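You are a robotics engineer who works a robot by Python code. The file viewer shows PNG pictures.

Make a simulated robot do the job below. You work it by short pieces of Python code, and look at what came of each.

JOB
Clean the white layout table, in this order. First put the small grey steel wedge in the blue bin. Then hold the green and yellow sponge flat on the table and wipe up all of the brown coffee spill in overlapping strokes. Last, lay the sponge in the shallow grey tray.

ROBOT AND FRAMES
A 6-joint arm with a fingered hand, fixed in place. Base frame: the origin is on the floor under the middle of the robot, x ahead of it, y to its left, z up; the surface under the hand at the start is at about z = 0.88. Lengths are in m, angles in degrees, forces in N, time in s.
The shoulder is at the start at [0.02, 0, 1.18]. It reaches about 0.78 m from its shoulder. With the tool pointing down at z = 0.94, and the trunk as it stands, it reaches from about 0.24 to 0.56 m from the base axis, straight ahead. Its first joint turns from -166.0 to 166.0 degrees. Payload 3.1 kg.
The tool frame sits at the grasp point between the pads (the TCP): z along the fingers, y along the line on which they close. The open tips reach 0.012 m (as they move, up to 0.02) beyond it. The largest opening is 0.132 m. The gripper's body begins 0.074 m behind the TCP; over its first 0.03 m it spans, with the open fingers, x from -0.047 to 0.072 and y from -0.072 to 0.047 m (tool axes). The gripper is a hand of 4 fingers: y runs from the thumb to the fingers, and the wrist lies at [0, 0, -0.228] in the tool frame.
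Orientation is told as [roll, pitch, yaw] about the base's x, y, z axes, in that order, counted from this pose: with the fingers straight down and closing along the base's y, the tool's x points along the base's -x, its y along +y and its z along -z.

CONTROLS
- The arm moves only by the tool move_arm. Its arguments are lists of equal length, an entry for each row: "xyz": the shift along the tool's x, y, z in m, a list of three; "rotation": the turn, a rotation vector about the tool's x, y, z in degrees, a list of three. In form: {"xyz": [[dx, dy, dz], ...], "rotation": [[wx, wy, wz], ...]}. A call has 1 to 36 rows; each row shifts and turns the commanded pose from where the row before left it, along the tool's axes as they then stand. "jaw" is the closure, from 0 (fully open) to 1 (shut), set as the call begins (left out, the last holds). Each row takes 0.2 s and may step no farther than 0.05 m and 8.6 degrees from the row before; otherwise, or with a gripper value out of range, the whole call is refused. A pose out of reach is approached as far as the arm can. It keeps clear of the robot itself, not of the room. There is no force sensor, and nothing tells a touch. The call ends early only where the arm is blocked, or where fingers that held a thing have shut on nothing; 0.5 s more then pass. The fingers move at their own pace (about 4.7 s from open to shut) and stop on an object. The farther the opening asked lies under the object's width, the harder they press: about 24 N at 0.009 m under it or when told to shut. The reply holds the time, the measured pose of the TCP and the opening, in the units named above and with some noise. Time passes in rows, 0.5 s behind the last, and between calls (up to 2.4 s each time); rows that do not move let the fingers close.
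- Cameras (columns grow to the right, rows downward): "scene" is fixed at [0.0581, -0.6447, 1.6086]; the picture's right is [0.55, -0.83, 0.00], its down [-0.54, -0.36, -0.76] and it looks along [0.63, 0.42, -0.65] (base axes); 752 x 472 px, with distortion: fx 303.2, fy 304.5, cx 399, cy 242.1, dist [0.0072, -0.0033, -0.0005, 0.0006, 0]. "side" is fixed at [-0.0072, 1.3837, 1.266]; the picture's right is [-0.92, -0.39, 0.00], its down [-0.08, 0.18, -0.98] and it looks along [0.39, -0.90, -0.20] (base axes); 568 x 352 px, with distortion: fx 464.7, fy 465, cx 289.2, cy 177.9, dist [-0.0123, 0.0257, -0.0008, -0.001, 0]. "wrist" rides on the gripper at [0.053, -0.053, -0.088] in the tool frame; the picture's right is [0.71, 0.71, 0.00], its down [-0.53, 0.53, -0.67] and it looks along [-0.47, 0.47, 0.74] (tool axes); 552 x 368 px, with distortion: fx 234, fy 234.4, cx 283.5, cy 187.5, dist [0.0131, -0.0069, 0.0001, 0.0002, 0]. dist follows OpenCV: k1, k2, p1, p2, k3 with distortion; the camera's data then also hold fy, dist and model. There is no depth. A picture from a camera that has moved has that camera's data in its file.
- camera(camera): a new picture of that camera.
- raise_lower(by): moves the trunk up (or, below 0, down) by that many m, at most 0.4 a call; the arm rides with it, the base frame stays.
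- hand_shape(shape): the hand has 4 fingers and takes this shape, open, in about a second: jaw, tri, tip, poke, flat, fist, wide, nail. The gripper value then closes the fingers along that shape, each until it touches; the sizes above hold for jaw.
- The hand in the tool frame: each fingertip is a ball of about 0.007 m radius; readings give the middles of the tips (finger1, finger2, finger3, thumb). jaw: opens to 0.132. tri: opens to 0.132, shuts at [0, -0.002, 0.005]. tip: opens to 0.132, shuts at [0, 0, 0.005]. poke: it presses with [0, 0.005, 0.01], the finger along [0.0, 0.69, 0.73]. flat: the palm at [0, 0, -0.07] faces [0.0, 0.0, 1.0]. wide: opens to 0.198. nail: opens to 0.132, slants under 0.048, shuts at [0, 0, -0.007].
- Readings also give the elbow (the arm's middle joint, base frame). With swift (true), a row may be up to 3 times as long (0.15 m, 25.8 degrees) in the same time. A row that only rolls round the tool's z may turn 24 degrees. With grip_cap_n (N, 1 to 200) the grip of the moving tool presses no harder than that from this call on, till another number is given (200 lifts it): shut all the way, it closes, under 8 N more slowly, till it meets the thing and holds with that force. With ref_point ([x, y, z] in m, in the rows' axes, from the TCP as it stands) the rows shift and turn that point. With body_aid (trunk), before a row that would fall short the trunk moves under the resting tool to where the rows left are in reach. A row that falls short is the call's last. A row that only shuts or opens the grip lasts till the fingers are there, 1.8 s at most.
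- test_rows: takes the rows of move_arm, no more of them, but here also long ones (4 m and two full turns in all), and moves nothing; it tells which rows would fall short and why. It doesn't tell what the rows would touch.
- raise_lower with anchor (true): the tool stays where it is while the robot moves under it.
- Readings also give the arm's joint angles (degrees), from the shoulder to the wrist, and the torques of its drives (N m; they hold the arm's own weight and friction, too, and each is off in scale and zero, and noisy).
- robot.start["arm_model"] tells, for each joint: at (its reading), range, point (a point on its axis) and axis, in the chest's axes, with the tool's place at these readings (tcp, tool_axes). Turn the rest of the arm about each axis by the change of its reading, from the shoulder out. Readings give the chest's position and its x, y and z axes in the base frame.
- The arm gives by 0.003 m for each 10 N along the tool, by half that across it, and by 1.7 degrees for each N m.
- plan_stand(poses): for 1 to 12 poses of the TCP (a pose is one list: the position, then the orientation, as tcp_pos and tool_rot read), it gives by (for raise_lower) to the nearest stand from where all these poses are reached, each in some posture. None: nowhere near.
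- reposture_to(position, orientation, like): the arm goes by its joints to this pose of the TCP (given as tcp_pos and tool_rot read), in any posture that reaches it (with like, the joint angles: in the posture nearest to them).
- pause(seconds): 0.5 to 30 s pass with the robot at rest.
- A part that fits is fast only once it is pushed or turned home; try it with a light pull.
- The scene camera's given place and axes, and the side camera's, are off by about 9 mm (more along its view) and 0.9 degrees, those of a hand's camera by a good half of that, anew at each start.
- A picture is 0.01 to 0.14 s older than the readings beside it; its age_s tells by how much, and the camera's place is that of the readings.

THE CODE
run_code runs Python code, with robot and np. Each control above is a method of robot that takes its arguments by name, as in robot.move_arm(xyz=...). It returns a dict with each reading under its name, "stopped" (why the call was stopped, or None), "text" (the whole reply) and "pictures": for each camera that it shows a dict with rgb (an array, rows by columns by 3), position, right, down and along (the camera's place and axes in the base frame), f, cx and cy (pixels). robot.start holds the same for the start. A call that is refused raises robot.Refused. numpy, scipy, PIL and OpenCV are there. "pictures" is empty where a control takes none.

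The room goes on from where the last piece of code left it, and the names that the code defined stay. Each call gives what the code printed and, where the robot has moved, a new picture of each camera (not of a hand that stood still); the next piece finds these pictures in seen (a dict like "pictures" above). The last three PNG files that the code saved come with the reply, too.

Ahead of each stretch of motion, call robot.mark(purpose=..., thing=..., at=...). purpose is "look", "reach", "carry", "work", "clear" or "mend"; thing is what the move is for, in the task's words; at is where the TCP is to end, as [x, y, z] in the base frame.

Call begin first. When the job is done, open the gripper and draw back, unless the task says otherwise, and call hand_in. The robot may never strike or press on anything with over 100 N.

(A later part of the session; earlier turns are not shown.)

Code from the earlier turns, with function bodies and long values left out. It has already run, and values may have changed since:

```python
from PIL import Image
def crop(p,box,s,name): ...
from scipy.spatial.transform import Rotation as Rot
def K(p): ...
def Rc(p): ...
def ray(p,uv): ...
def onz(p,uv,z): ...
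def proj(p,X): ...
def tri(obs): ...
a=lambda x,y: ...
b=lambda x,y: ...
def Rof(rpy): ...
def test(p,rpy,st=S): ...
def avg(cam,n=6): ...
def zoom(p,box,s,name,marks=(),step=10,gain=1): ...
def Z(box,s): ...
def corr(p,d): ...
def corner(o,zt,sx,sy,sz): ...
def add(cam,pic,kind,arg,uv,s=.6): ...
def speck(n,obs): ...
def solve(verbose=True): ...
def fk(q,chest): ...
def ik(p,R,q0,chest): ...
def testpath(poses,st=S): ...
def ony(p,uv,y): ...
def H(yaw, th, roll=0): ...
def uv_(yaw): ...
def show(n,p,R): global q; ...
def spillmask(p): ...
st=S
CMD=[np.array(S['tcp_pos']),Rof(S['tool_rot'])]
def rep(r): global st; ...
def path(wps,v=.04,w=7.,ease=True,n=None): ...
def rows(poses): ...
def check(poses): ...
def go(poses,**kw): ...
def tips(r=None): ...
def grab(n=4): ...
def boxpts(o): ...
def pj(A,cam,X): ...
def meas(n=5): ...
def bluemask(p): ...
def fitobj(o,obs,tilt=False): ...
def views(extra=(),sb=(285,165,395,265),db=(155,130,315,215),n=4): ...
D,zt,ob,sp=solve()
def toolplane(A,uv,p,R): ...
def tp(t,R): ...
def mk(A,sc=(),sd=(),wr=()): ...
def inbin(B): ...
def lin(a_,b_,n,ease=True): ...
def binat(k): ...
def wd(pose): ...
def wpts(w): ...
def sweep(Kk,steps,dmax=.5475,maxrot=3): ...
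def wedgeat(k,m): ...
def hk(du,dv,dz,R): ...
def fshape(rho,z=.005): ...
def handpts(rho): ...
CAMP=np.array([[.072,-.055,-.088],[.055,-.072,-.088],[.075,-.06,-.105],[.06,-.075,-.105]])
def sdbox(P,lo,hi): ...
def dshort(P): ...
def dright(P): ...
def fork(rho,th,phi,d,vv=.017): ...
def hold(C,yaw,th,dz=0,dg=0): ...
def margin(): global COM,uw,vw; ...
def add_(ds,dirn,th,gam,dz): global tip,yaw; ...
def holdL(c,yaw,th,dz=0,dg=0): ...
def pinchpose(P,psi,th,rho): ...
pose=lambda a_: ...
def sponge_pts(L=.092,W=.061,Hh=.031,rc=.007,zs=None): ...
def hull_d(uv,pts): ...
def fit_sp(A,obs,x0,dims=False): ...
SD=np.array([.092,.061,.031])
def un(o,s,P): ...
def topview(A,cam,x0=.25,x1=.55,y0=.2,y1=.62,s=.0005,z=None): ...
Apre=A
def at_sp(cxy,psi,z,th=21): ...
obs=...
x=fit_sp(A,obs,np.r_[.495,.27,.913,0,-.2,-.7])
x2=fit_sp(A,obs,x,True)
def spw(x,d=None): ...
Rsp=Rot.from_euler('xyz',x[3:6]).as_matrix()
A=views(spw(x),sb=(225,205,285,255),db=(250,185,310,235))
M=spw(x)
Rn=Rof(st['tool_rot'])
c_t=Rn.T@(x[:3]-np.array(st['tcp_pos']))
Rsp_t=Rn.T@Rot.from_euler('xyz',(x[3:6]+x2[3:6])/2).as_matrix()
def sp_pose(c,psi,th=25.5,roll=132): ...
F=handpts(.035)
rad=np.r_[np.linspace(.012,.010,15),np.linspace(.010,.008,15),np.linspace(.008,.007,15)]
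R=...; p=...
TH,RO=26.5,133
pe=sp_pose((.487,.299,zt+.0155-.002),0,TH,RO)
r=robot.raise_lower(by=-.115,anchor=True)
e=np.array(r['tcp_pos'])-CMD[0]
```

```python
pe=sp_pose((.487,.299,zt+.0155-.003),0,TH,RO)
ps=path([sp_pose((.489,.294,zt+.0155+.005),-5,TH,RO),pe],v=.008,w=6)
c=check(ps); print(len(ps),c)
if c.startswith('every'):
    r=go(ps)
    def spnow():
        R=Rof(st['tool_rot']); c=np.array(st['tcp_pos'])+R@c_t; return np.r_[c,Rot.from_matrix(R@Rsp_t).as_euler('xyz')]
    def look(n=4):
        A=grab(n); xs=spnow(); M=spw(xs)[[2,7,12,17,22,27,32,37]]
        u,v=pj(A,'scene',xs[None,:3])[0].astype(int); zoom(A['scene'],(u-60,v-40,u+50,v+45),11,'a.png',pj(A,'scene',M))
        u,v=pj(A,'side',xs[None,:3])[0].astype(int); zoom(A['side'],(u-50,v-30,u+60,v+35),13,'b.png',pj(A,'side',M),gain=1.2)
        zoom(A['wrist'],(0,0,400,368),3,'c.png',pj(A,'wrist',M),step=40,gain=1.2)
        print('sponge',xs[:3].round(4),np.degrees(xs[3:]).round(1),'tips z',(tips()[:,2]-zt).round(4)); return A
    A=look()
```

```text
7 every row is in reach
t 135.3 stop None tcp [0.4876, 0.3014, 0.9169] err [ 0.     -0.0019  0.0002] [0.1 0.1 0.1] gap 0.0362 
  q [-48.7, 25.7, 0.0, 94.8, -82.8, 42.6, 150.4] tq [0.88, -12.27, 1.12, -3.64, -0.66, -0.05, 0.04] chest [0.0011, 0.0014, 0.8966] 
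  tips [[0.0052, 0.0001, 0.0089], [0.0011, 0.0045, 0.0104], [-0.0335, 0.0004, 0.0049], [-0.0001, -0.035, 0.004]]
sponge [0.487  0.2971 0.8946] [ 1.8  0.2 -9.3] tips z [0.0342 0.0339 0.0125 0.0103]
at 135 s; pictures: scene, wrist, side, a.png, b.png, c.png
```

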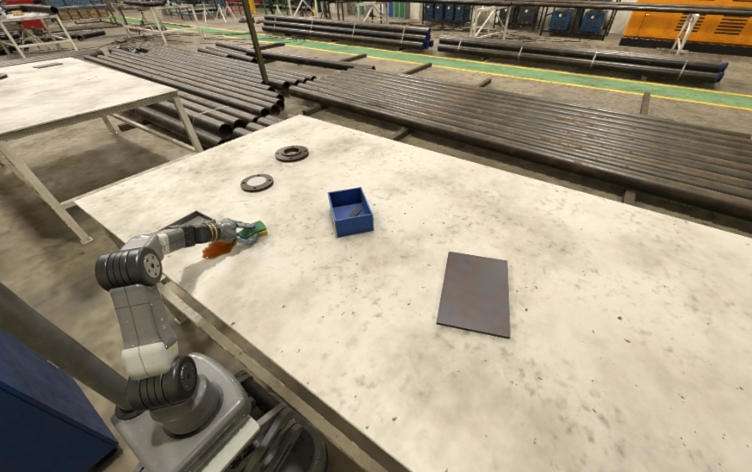

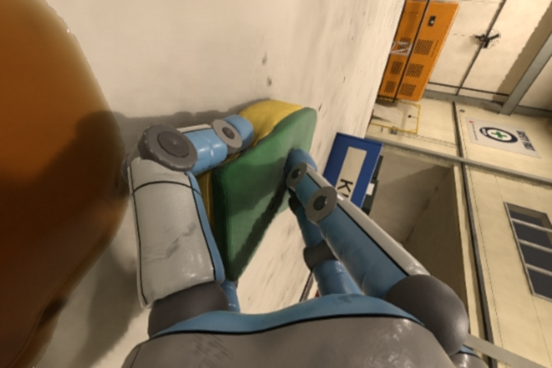

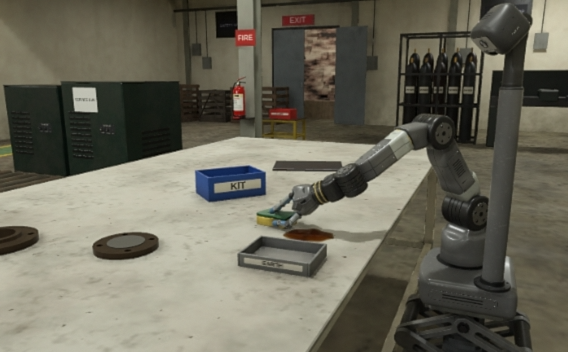

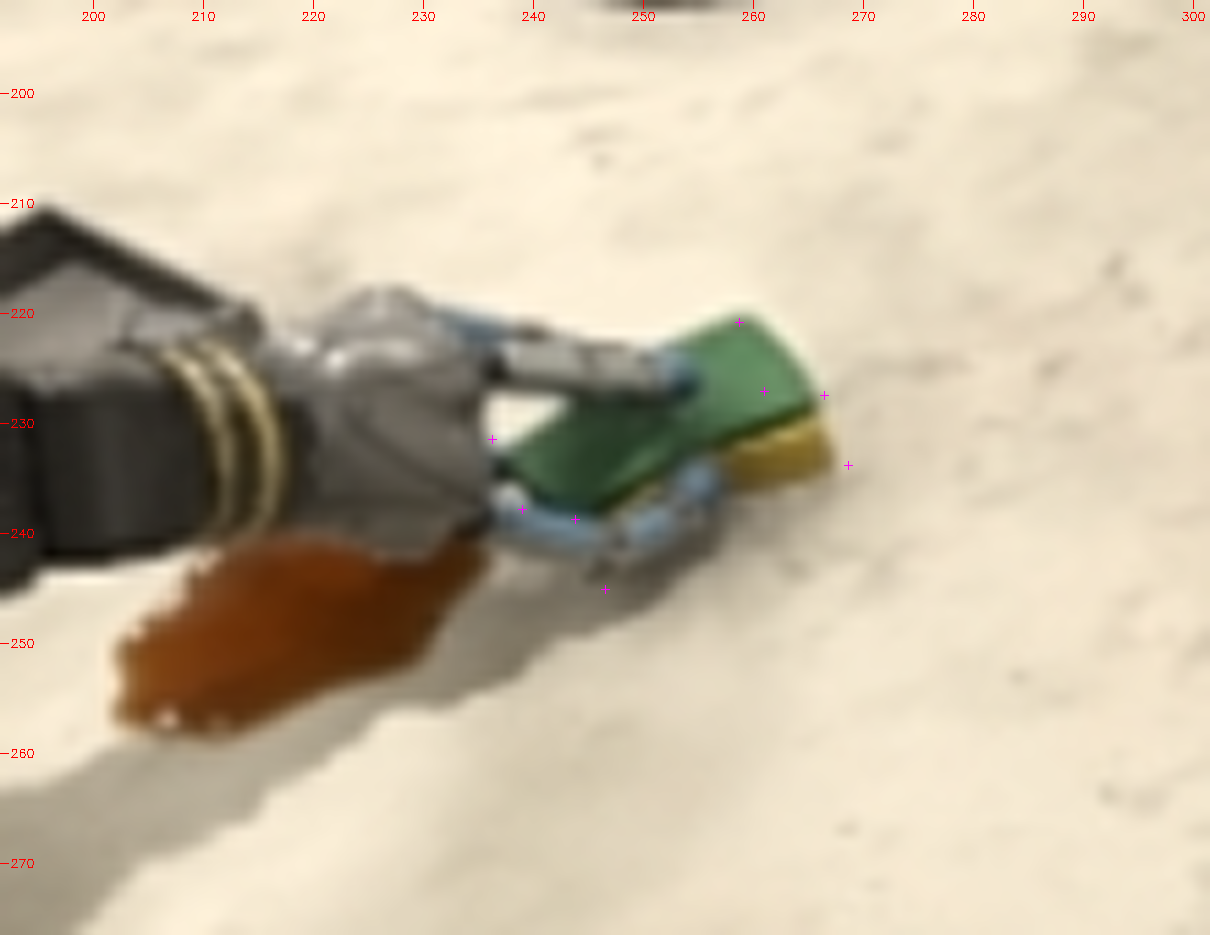

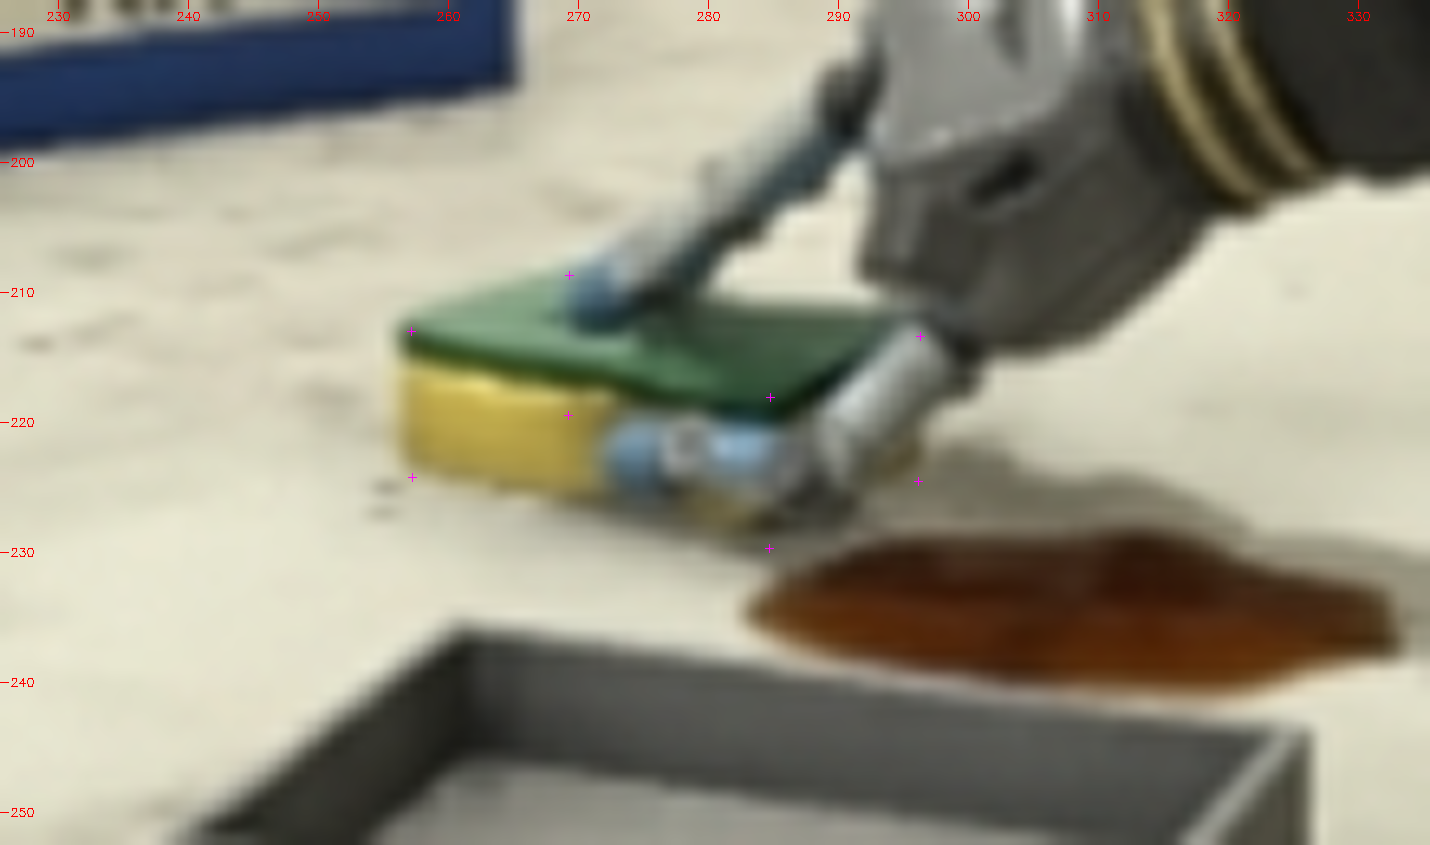

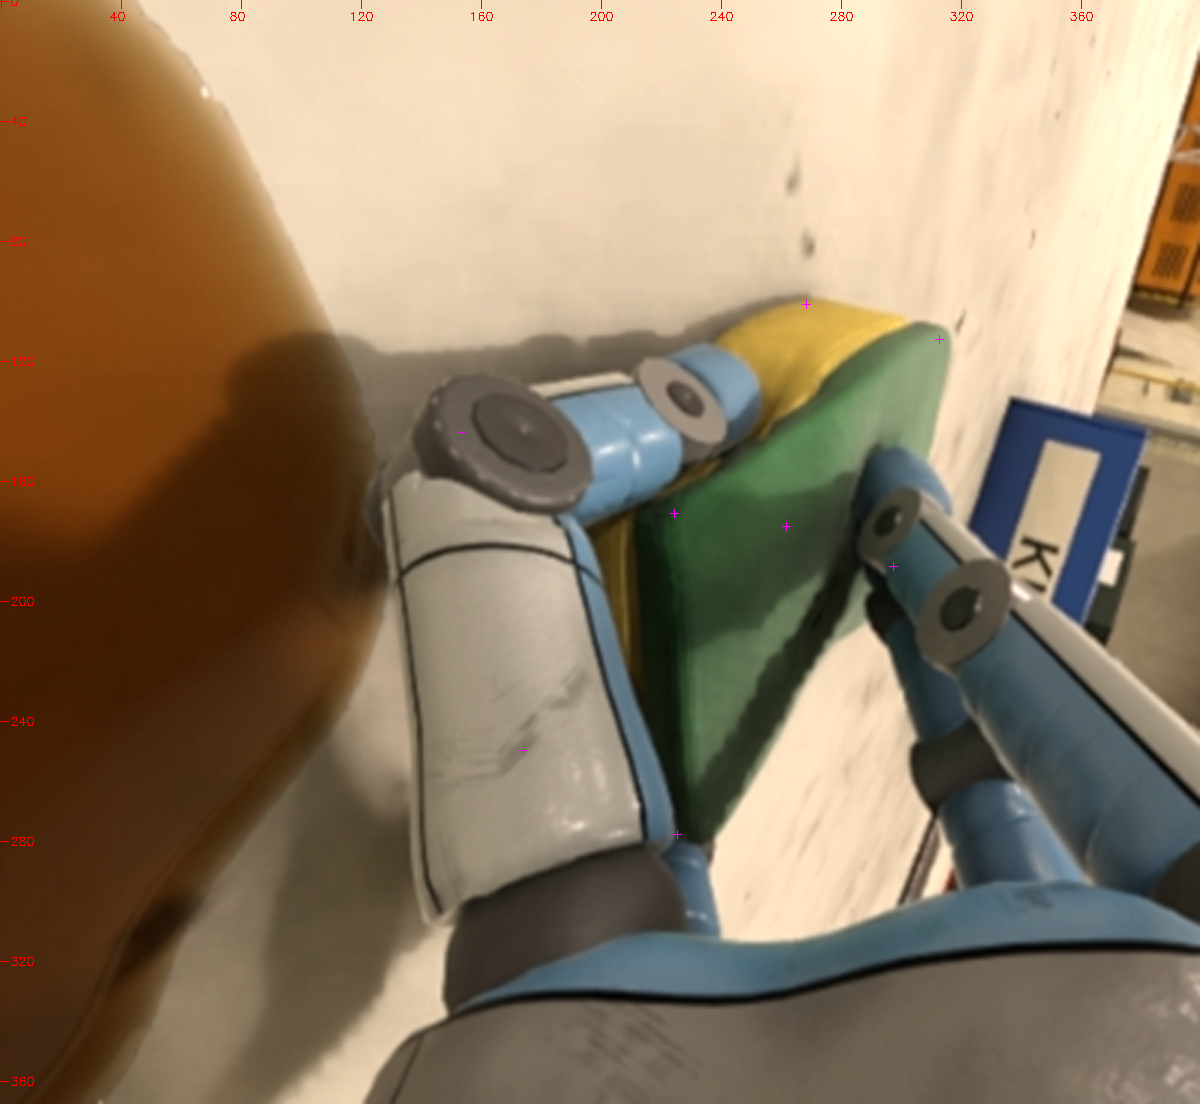

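```python
def spot(p,u,v,r=7):
    g=p['rgb'].astype(float).mean(2); w=g[v-r:v+r+1,u-r:u+r+1]; d=np.clip(np.median(w)-w,0,None); d=np.clip(d-.4*d.max(),0,None)
    V,U=np.mgrid[v-r:v+r+1,u-r:u+r+1]; return np.array([(d*U).sum(),(d*V).sum()])/d.sum()
def tri(L):
    M=np.zeros((3,3));b=np.zeros(3)
    for o,d in L: d=d/np.linalg.norm(d); P=np.eye(3)-np.outer(d,d); M+=P;b+=P@o
    X=np.linalg.solve(M,b); return X,[np.linalg.norm(np.cross(X-o,d/np.linalg.norm(d))).round(4) for o,d in L]
for a,b in(((37,254),(264,59)),((73,265),(269,81))):
    ua=spot(Apre['wrist'],*a,12); ub=spot(A['wrist'],*b)
    print(ua,ub,tri([ray(corr(Apre['wrist'],D['wrist']),ua),ray(corr(A['wrist'],D['wrist']),ub)]))
print(zt)
```

```text
[ 34.9734 254.7972] [263.6577  60.4598] (array([0.5283, 0.3439, 0.8808]), [np.float64(0.0002), np.float64(0.0002)])
[ 72.2671 265.9321] [269.1795  81.9814] (array([0.5353, 0.3303, 0.8806]), [np.float64(0.0004), np.float64(0.0004)])
0.8819350544151692
at 135 s; pictures: none, as the robot has not moved
```

```python
ZW=zt+.0155-.005; TH,RO=27,133
wps=[sp_pose((.470,.299,ZW),0,TH,RO),sp_pose((.305,.301,ZW),0,TH,RO)]
ps=path(wps,v=.014)
c=check(ps); print(len(ps),c)
if c.startswith('every'):
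    robot.mark(purpose='work',thing='coffee spill',at=ps[-1][0].tolist())
    r=go(ps); A=look()
```

```text
14 every row is in reach
t 138.5 stop None tcp [0.306, 0.305, 0.916] err [ 0.0002 -0.0003  0.0013] [0.4 0.2 0.1] gap 0.0348 
  q [-74.8, 9.8, 0.0, 118.1, -75.9, 62.2, 164.1] tq [-0.22, -7.18, 1.0, -3.47, -0.43, 0.26, -0.04] chest [0.0007, -0.0003, 0.8954] 
  tips [[0.0052, 0.0001, 0.0089], [0.0011, 0.0045, 0.0104], [-0.0331, 0.0004, 0.0053], [0.001, -0.0339, 0.0042]]
sponge [0.3052 0.3008 0.8937] [ 2.   0.9 -9.2] tips z [0.0332 0.0329 0.0117 0.0109]
at 138 s; pictures: scene, wrist, side, a.png, b.png, c.png
```

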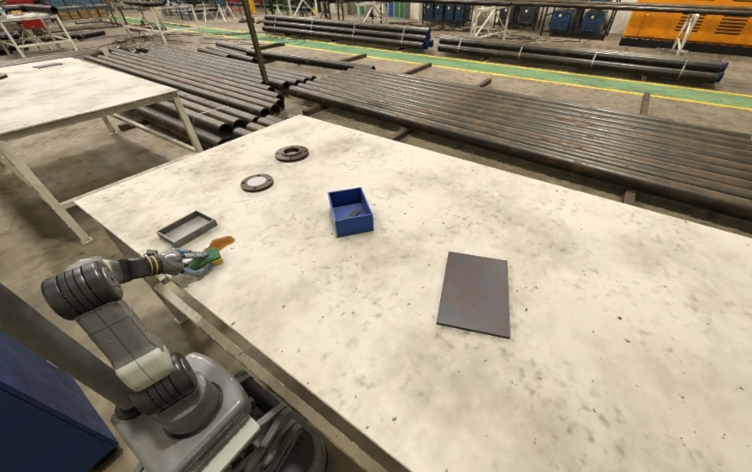

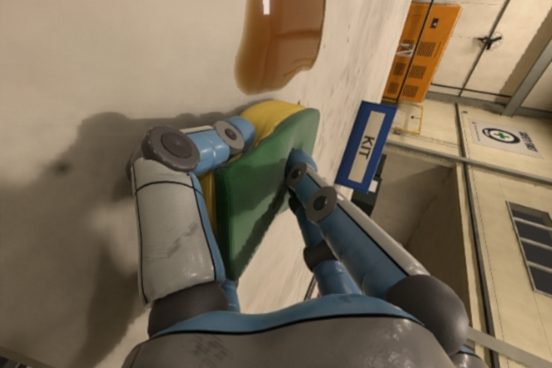

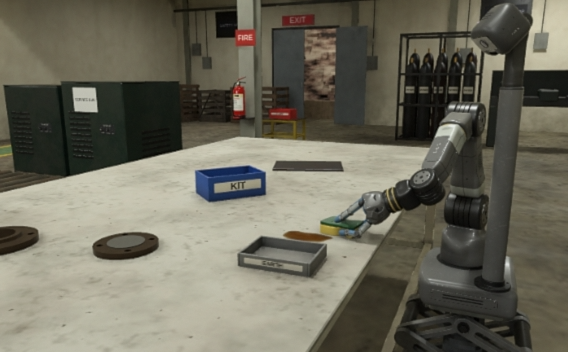

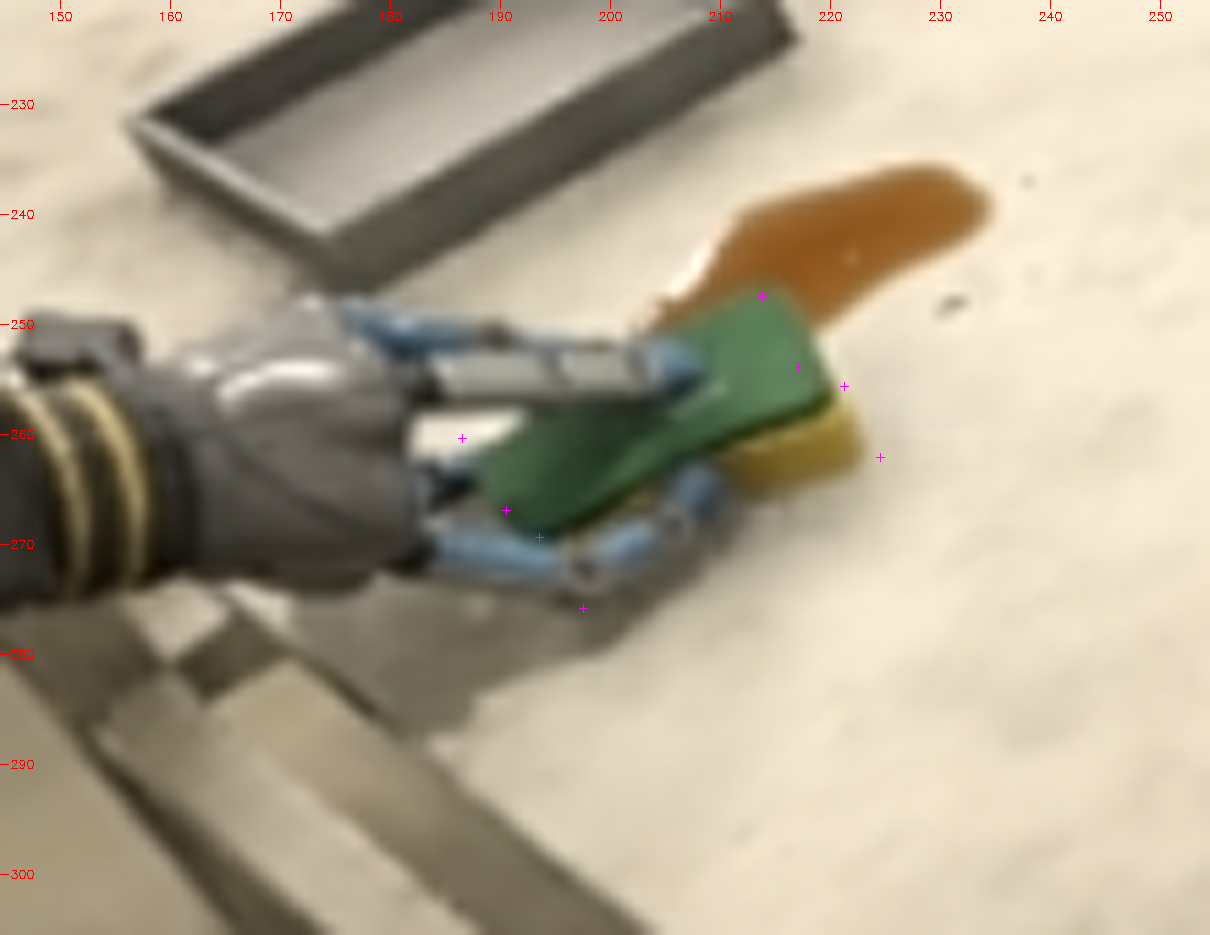

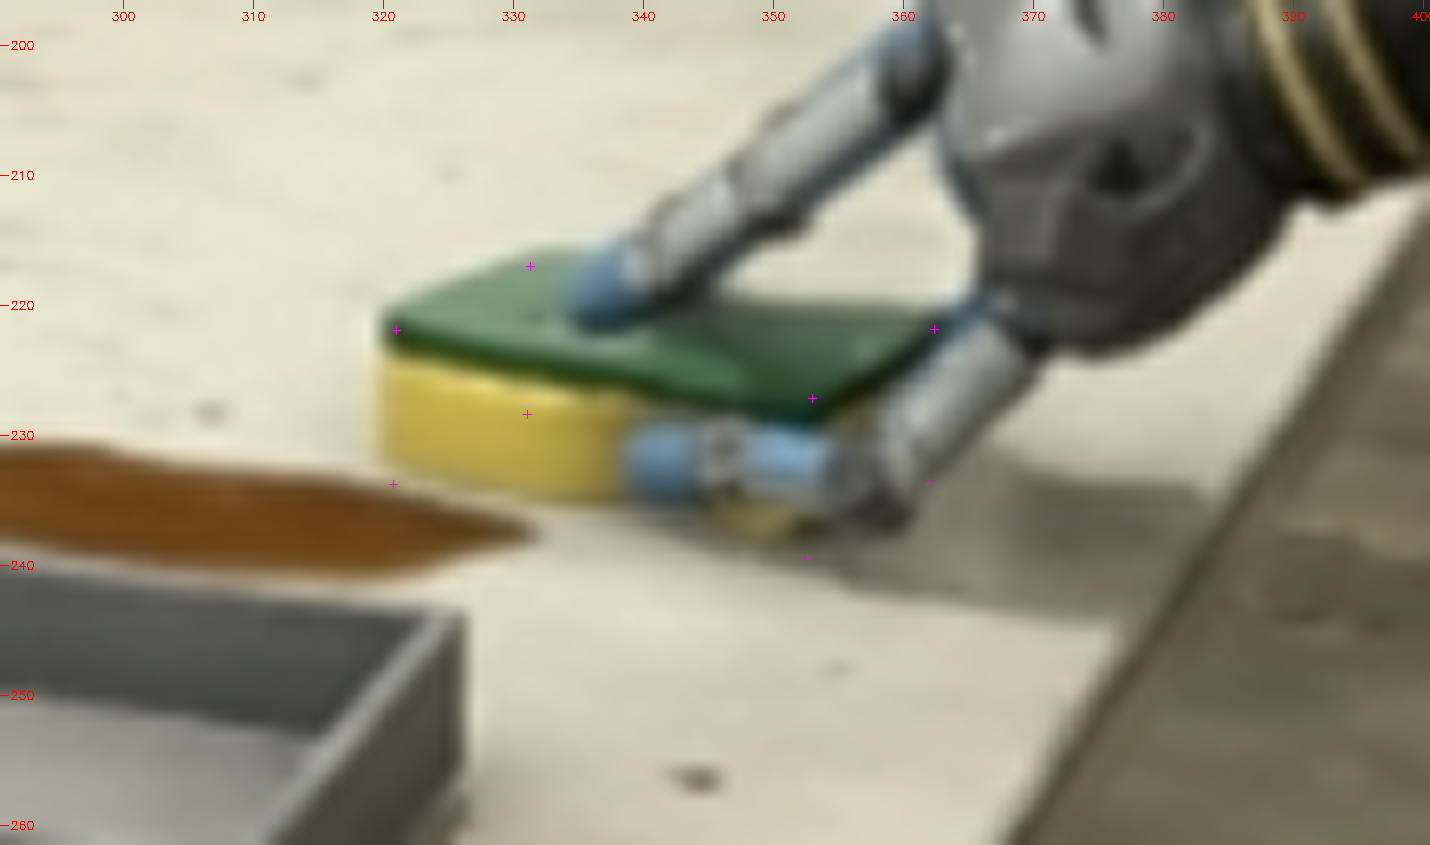

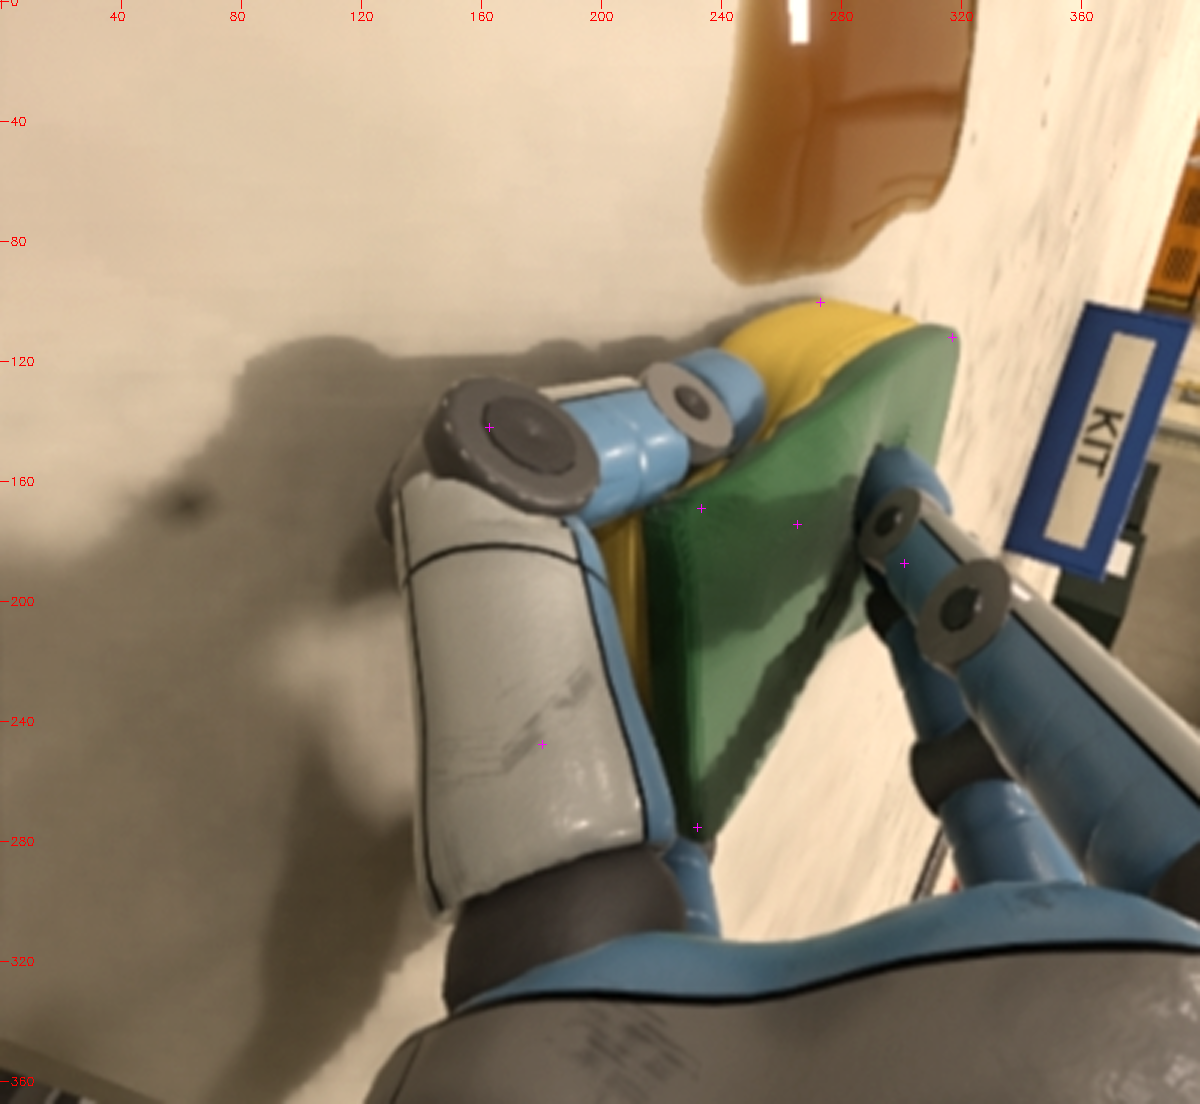

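```python
W_=lambda x_,y_,psi=0: sp_pose((x_,y_,ZW),psi,TH,RO)
ps=path([W_(.296,.318),W_(.310,.333),W_(.460,.333),W_(.472,.348),W_(.460,.363),W_(.300,.363)],v=.014)
c=check(ps); print(len(ps),c)
ch=np.array(st['chest position']); q=np.array(st['joint angles']); show(1,*ps[1])
if c.startswith('every'):
    robot.mark(purpose='work',thing='coffee spill',at=ps[-1][0].tolist())
    r=go(ps); A=look()
    Image.fromarray(topview(A,'scene',.22,.58,.2,.6)).save('a.png')
```

```text
29 every row is in reach
1 [0.2969 0.3236 0.9147] d 0.356 [-77.  14.   0. 113. -74.  64. 164.] 0.0
t 144.9 stop None tcp [0.2991, 0.3674, 0.916] err [-0.0017  0.0001  0.0013] [0.4 0.3 0.2] gap 0.0346 
  q [-78.1, 20.7, 0.0, 102.2, -72.0, 66.1, 159.6] tq [0.82, -9.8, 1.03, -3.7, -0.62, 0.19, -0.06] chest [0.0008, -0.0001, 0.8954] 
  tips [[0.0052, 0.0001, 0.0089], [0.0011, 0.0045, 0.0104], [-0.0331, 0.0004, 0.0053], [0.001, -0.0339, 0.0042]]
sponge [0.2982 0.3632 0.8937] [ 2.   1.  -9.2] tips z [0.0332 0.0329 0.0117 0.0109]
at 145 s; pictures: scene, wrist, side, b.png, c.png, a.png
```

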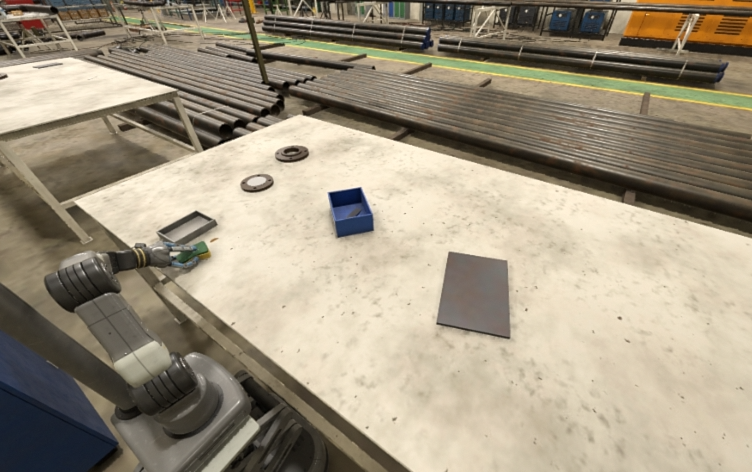

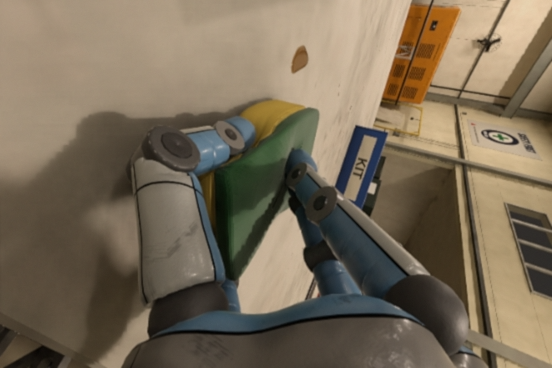

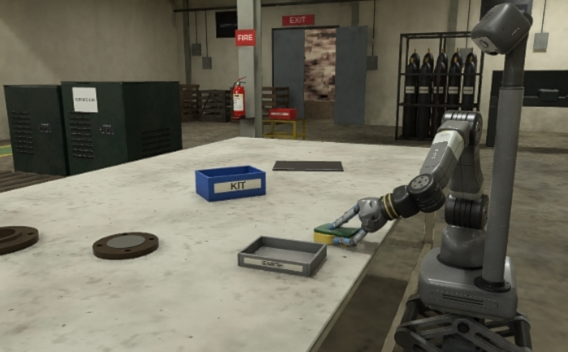

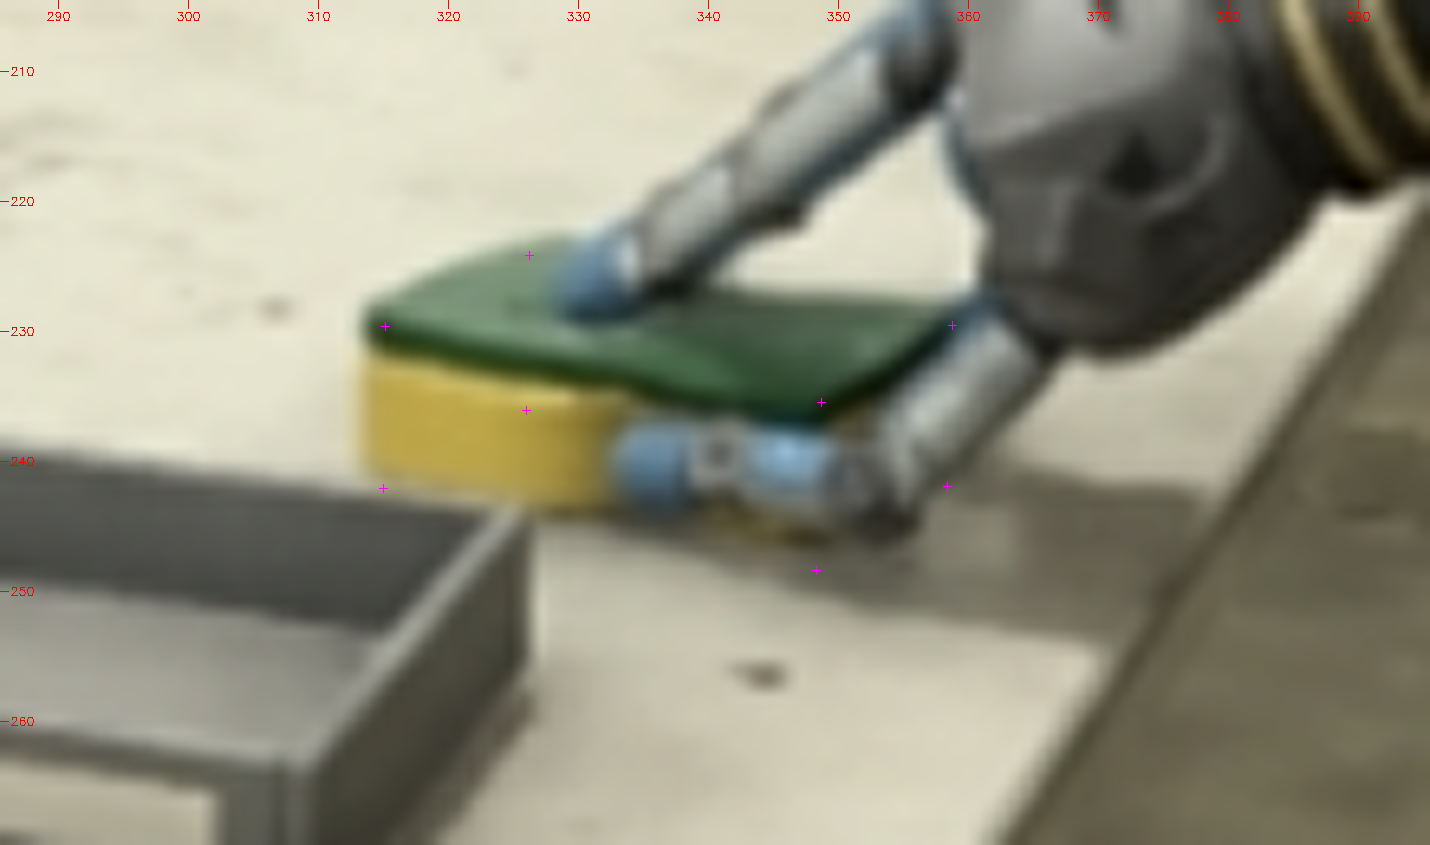

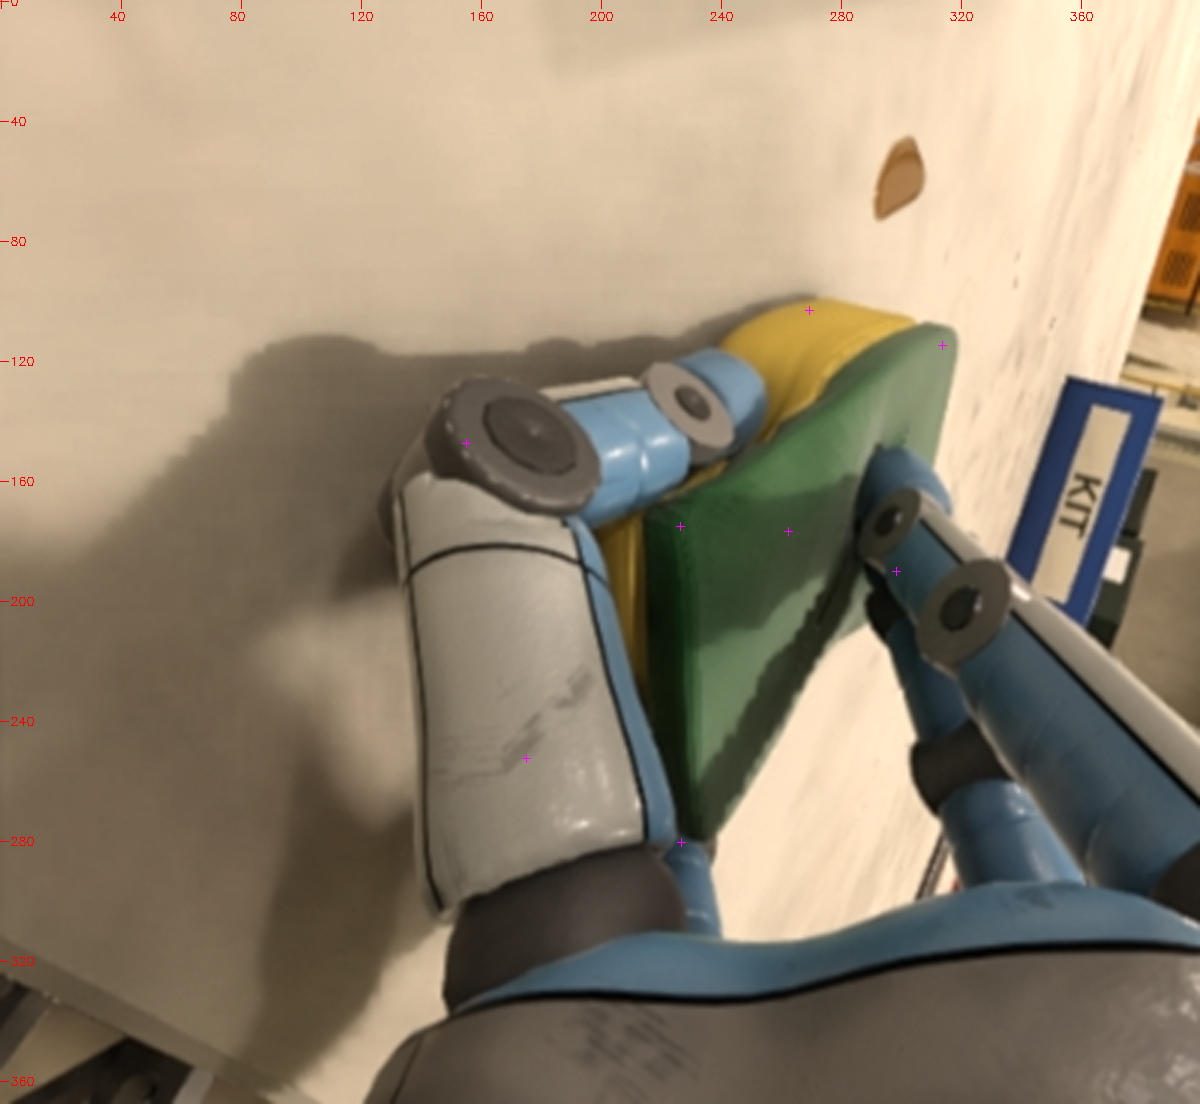

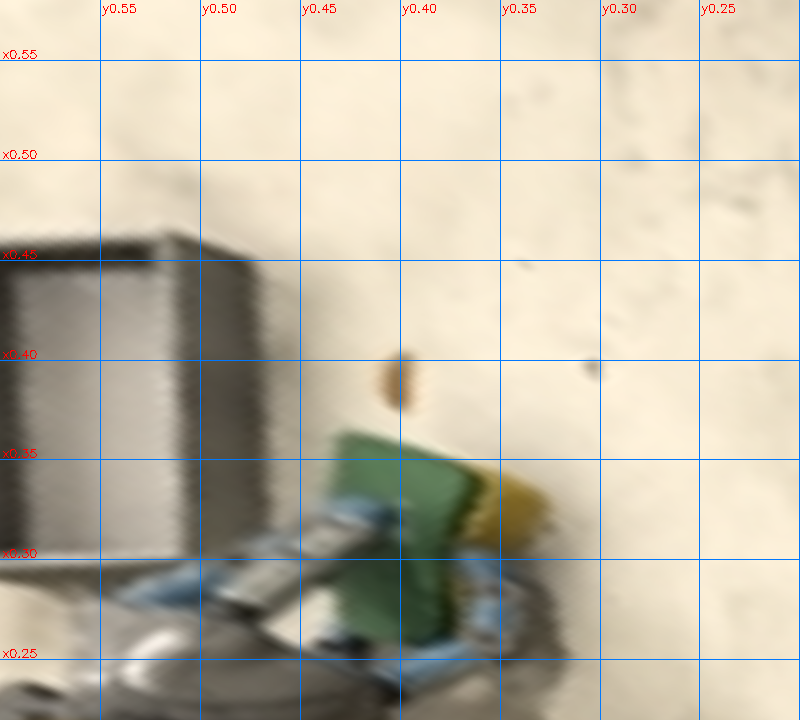

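```python
ps=path([W_(.298,.378),W_(.318,.392),W_(.458,.392)],v=.014)
c=check(ps); print(len(ps),c)
if c.startswith('every'):
    robot.mark(purpose='work',thing='coffee spill',at=ps[-1][0].tolist())
    r=go(ps); A3=A; A=look()
    Image.fromarray(topview(A,'scene',.22,.58,.2,.6)).save('a.png')
```

```text
14 every row is in reach
t 148.0 stop None tcp [0.4605, 0.3959, 0.9161] err [ 0.0017 -0.0004  0.0014] [ 0.3  0.3 -0.1] gap 0.0346 
  q [-59.0, 38.1, 0.0, 73.7, -71.5, 53.4, 141.3] tq [0.44, -13.46, 1.07, -3.78, -0.81, -0.17, 0.04] chest [0.0011, 0.0, 0.8954] 
  tips [[0.0052, 0.0001, 0.0089], [0.0011, 0.0045, 0.0104], [-0.0331, 0.0004, 0.0053], [0.001, -0.0339, 0.0042]]
sponge [0.4596 0.3917 0.8938] [ 1.9  1.  -9.5] tips z [0.0333 0.033  0.0118 0.011 ]
at 148 s; pictures: scene, wrist, side, b.png, c.png, a.png
```

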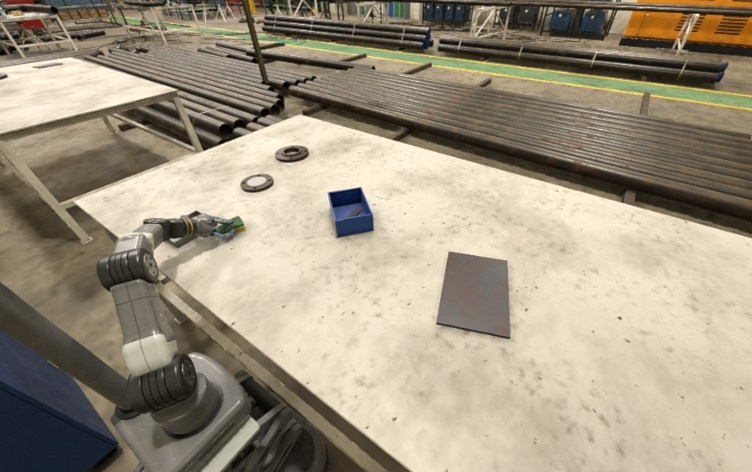

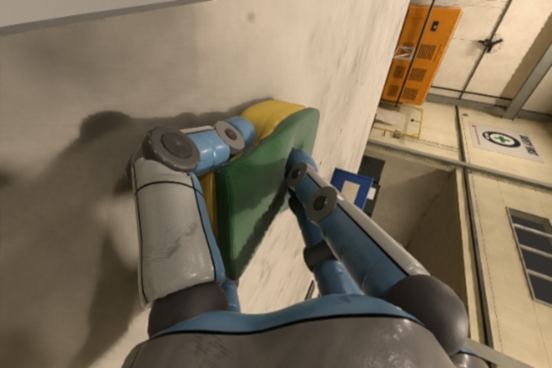

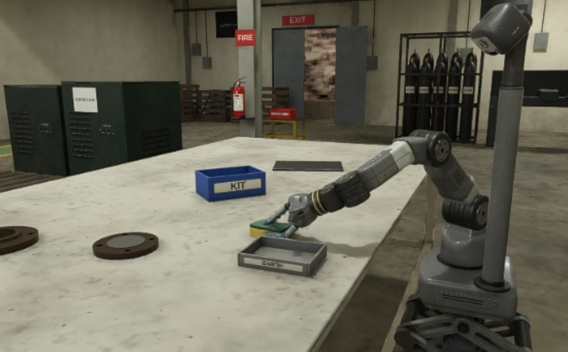

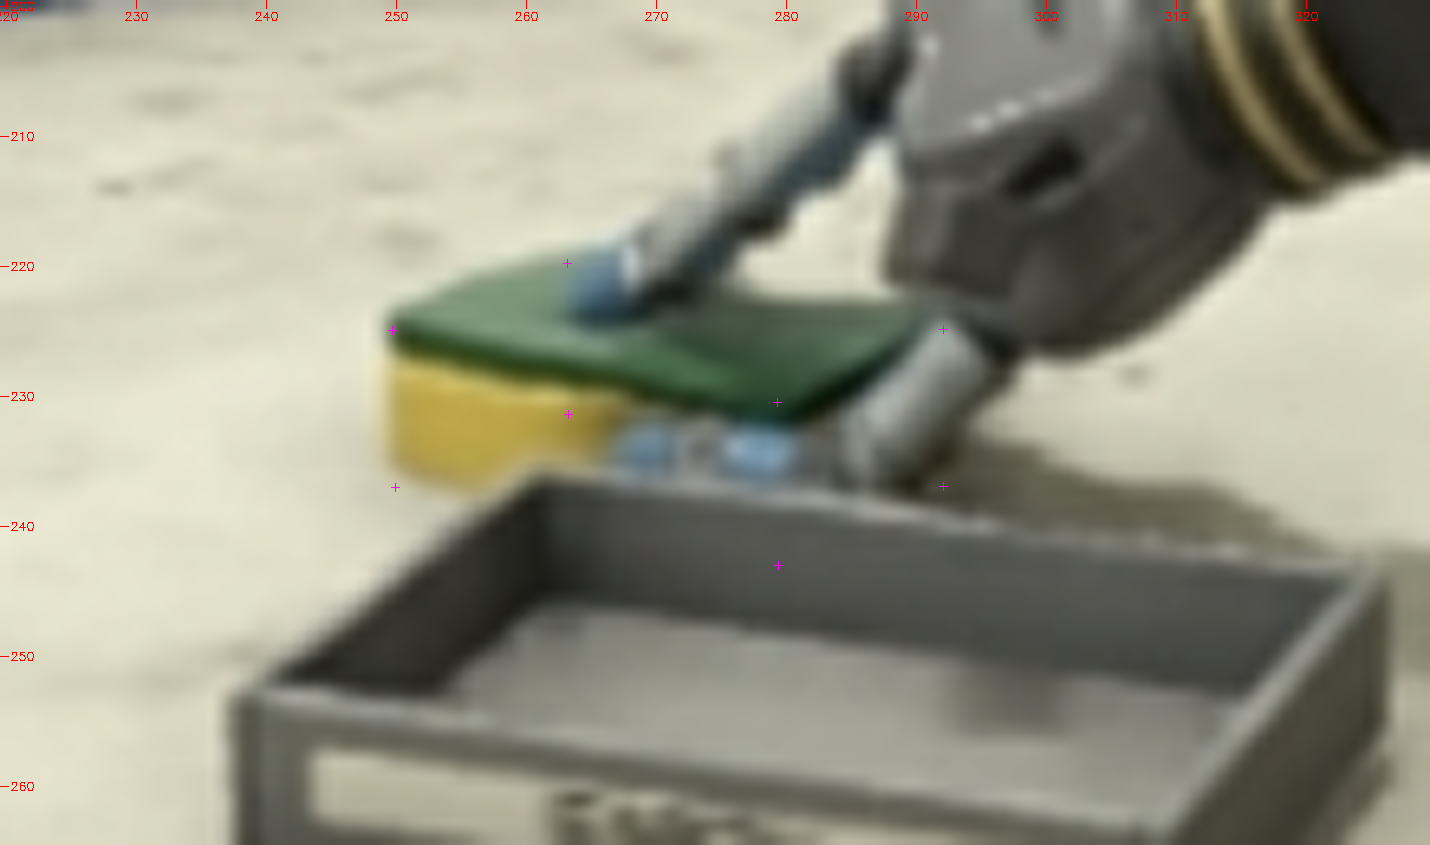

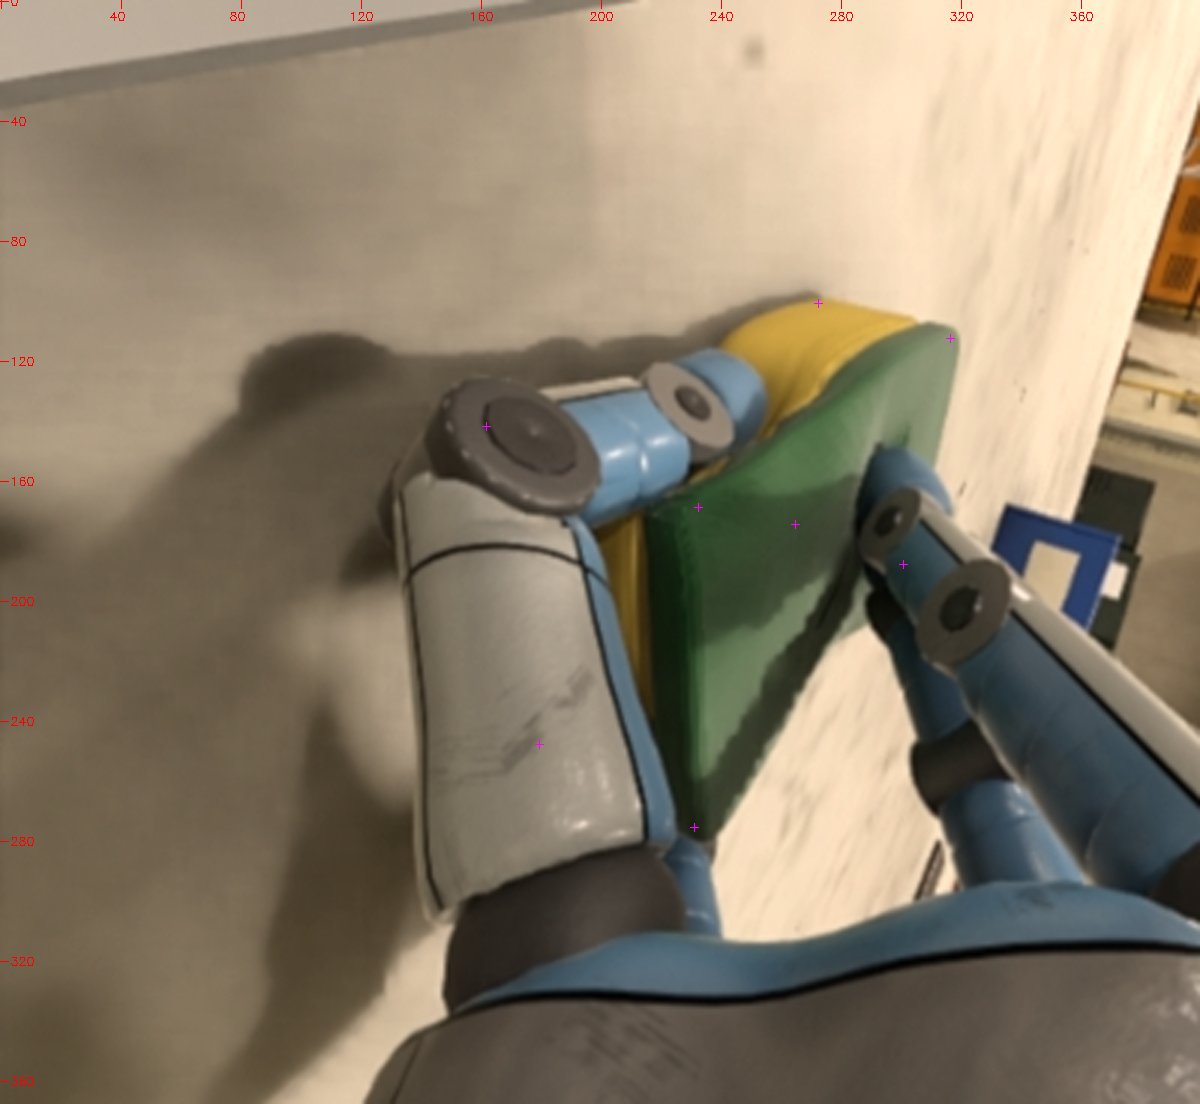

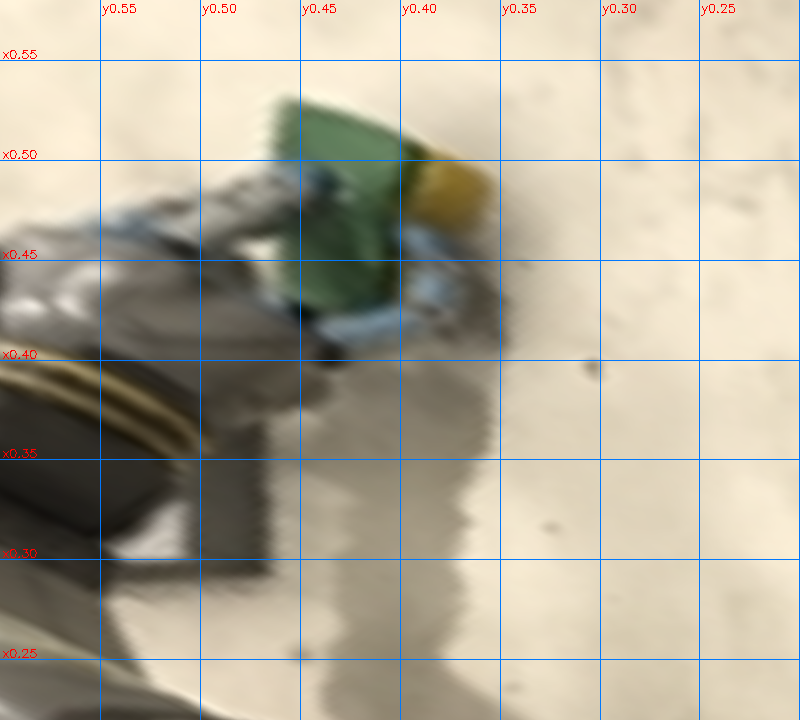

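```python
ZT=.8807
pw=corr(A['wrist'],D['wrist'])
for uv,z in(((0,27),ZT+.027),((120,9),ZT+.027),((0,36.5),ZT),((120,16),ZT),((210,0),ZT)): print(uv,onz(pw,uv,z).round(4))
print([c.round(4) for c in boxpts(ob['tray'])])
# where the speck lay in the hand picture taken before wiping
p_=dict(pw); p_['position']=pw['position']+np.array([.4876,.3014,.9169])-np.array(st['tcp_pos']); print('speck then at',proj(p_,np.array([[.396,.303,ZT]])))
for nm,P in(('speck',(.396,.303)),('old stain',(.252,.45)),('plain',(.40,.27))):
    u,v=np.round(pj(A,'scene',np.array([[*P,zt]]))[0]).astype(int); c=A['scene']['rgb'][v,u]; print(nm,c,(c/c[0]).round(2))
u,v=np.round(pj(A3,'scene',np.array([[.39,.40,zt]]))[0]).astype(int); c=A3['scene']['rgb'][v,u]; print('coffee',c,(c/c[0]).round(2))
zoom(A3['scene'],(145,200,230,260),14,'a.png',pj(A3,'scene',np.array(boxpts(ob['tray']))))
zoom(A3['side'],(230,228,335,285),13,'b.png',pj(A3,'side',np.array(boxpts(ob['tray']))),gain=1.2)
```

```text
(0, 27) [0.3878 0.4682 0.9077]
(120, 9) [0.4037 0.4689 0.9077]
(0, 36.5) [0.3958 0.4636 0.8807]
(120, 16) [0.4214 0.4647 0.8807]
(210, 0) [0.4574 0.4666 0.8807]
[array([0.2921, 0.4642, 0.8819]), array([0.2921, 0.4642, 0.9092]), array([0.2874, 0.5822, 0.8819]), array([0.2874, 0.5822, 0.9092]), array([0.4483, 0.4704, 0.8819]), array([0.4483, 0.4704, 0.9092]), array([0.4437, 0.5883, 0.8819]), array([0.4437, 0.5883, 0.9092])]
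speck then at [[ 54.3923 307.2479]]
speck [162 150 126] [1.   0.93 0.78]
old stain [175 161 138] [1.   0.92 0.79]
plain [233 221 197] [1.   0.95 0.85]
coffee [148 118  78] [1.   0.8  0.53]
at 148 s; pictures: a.png, b.png
```

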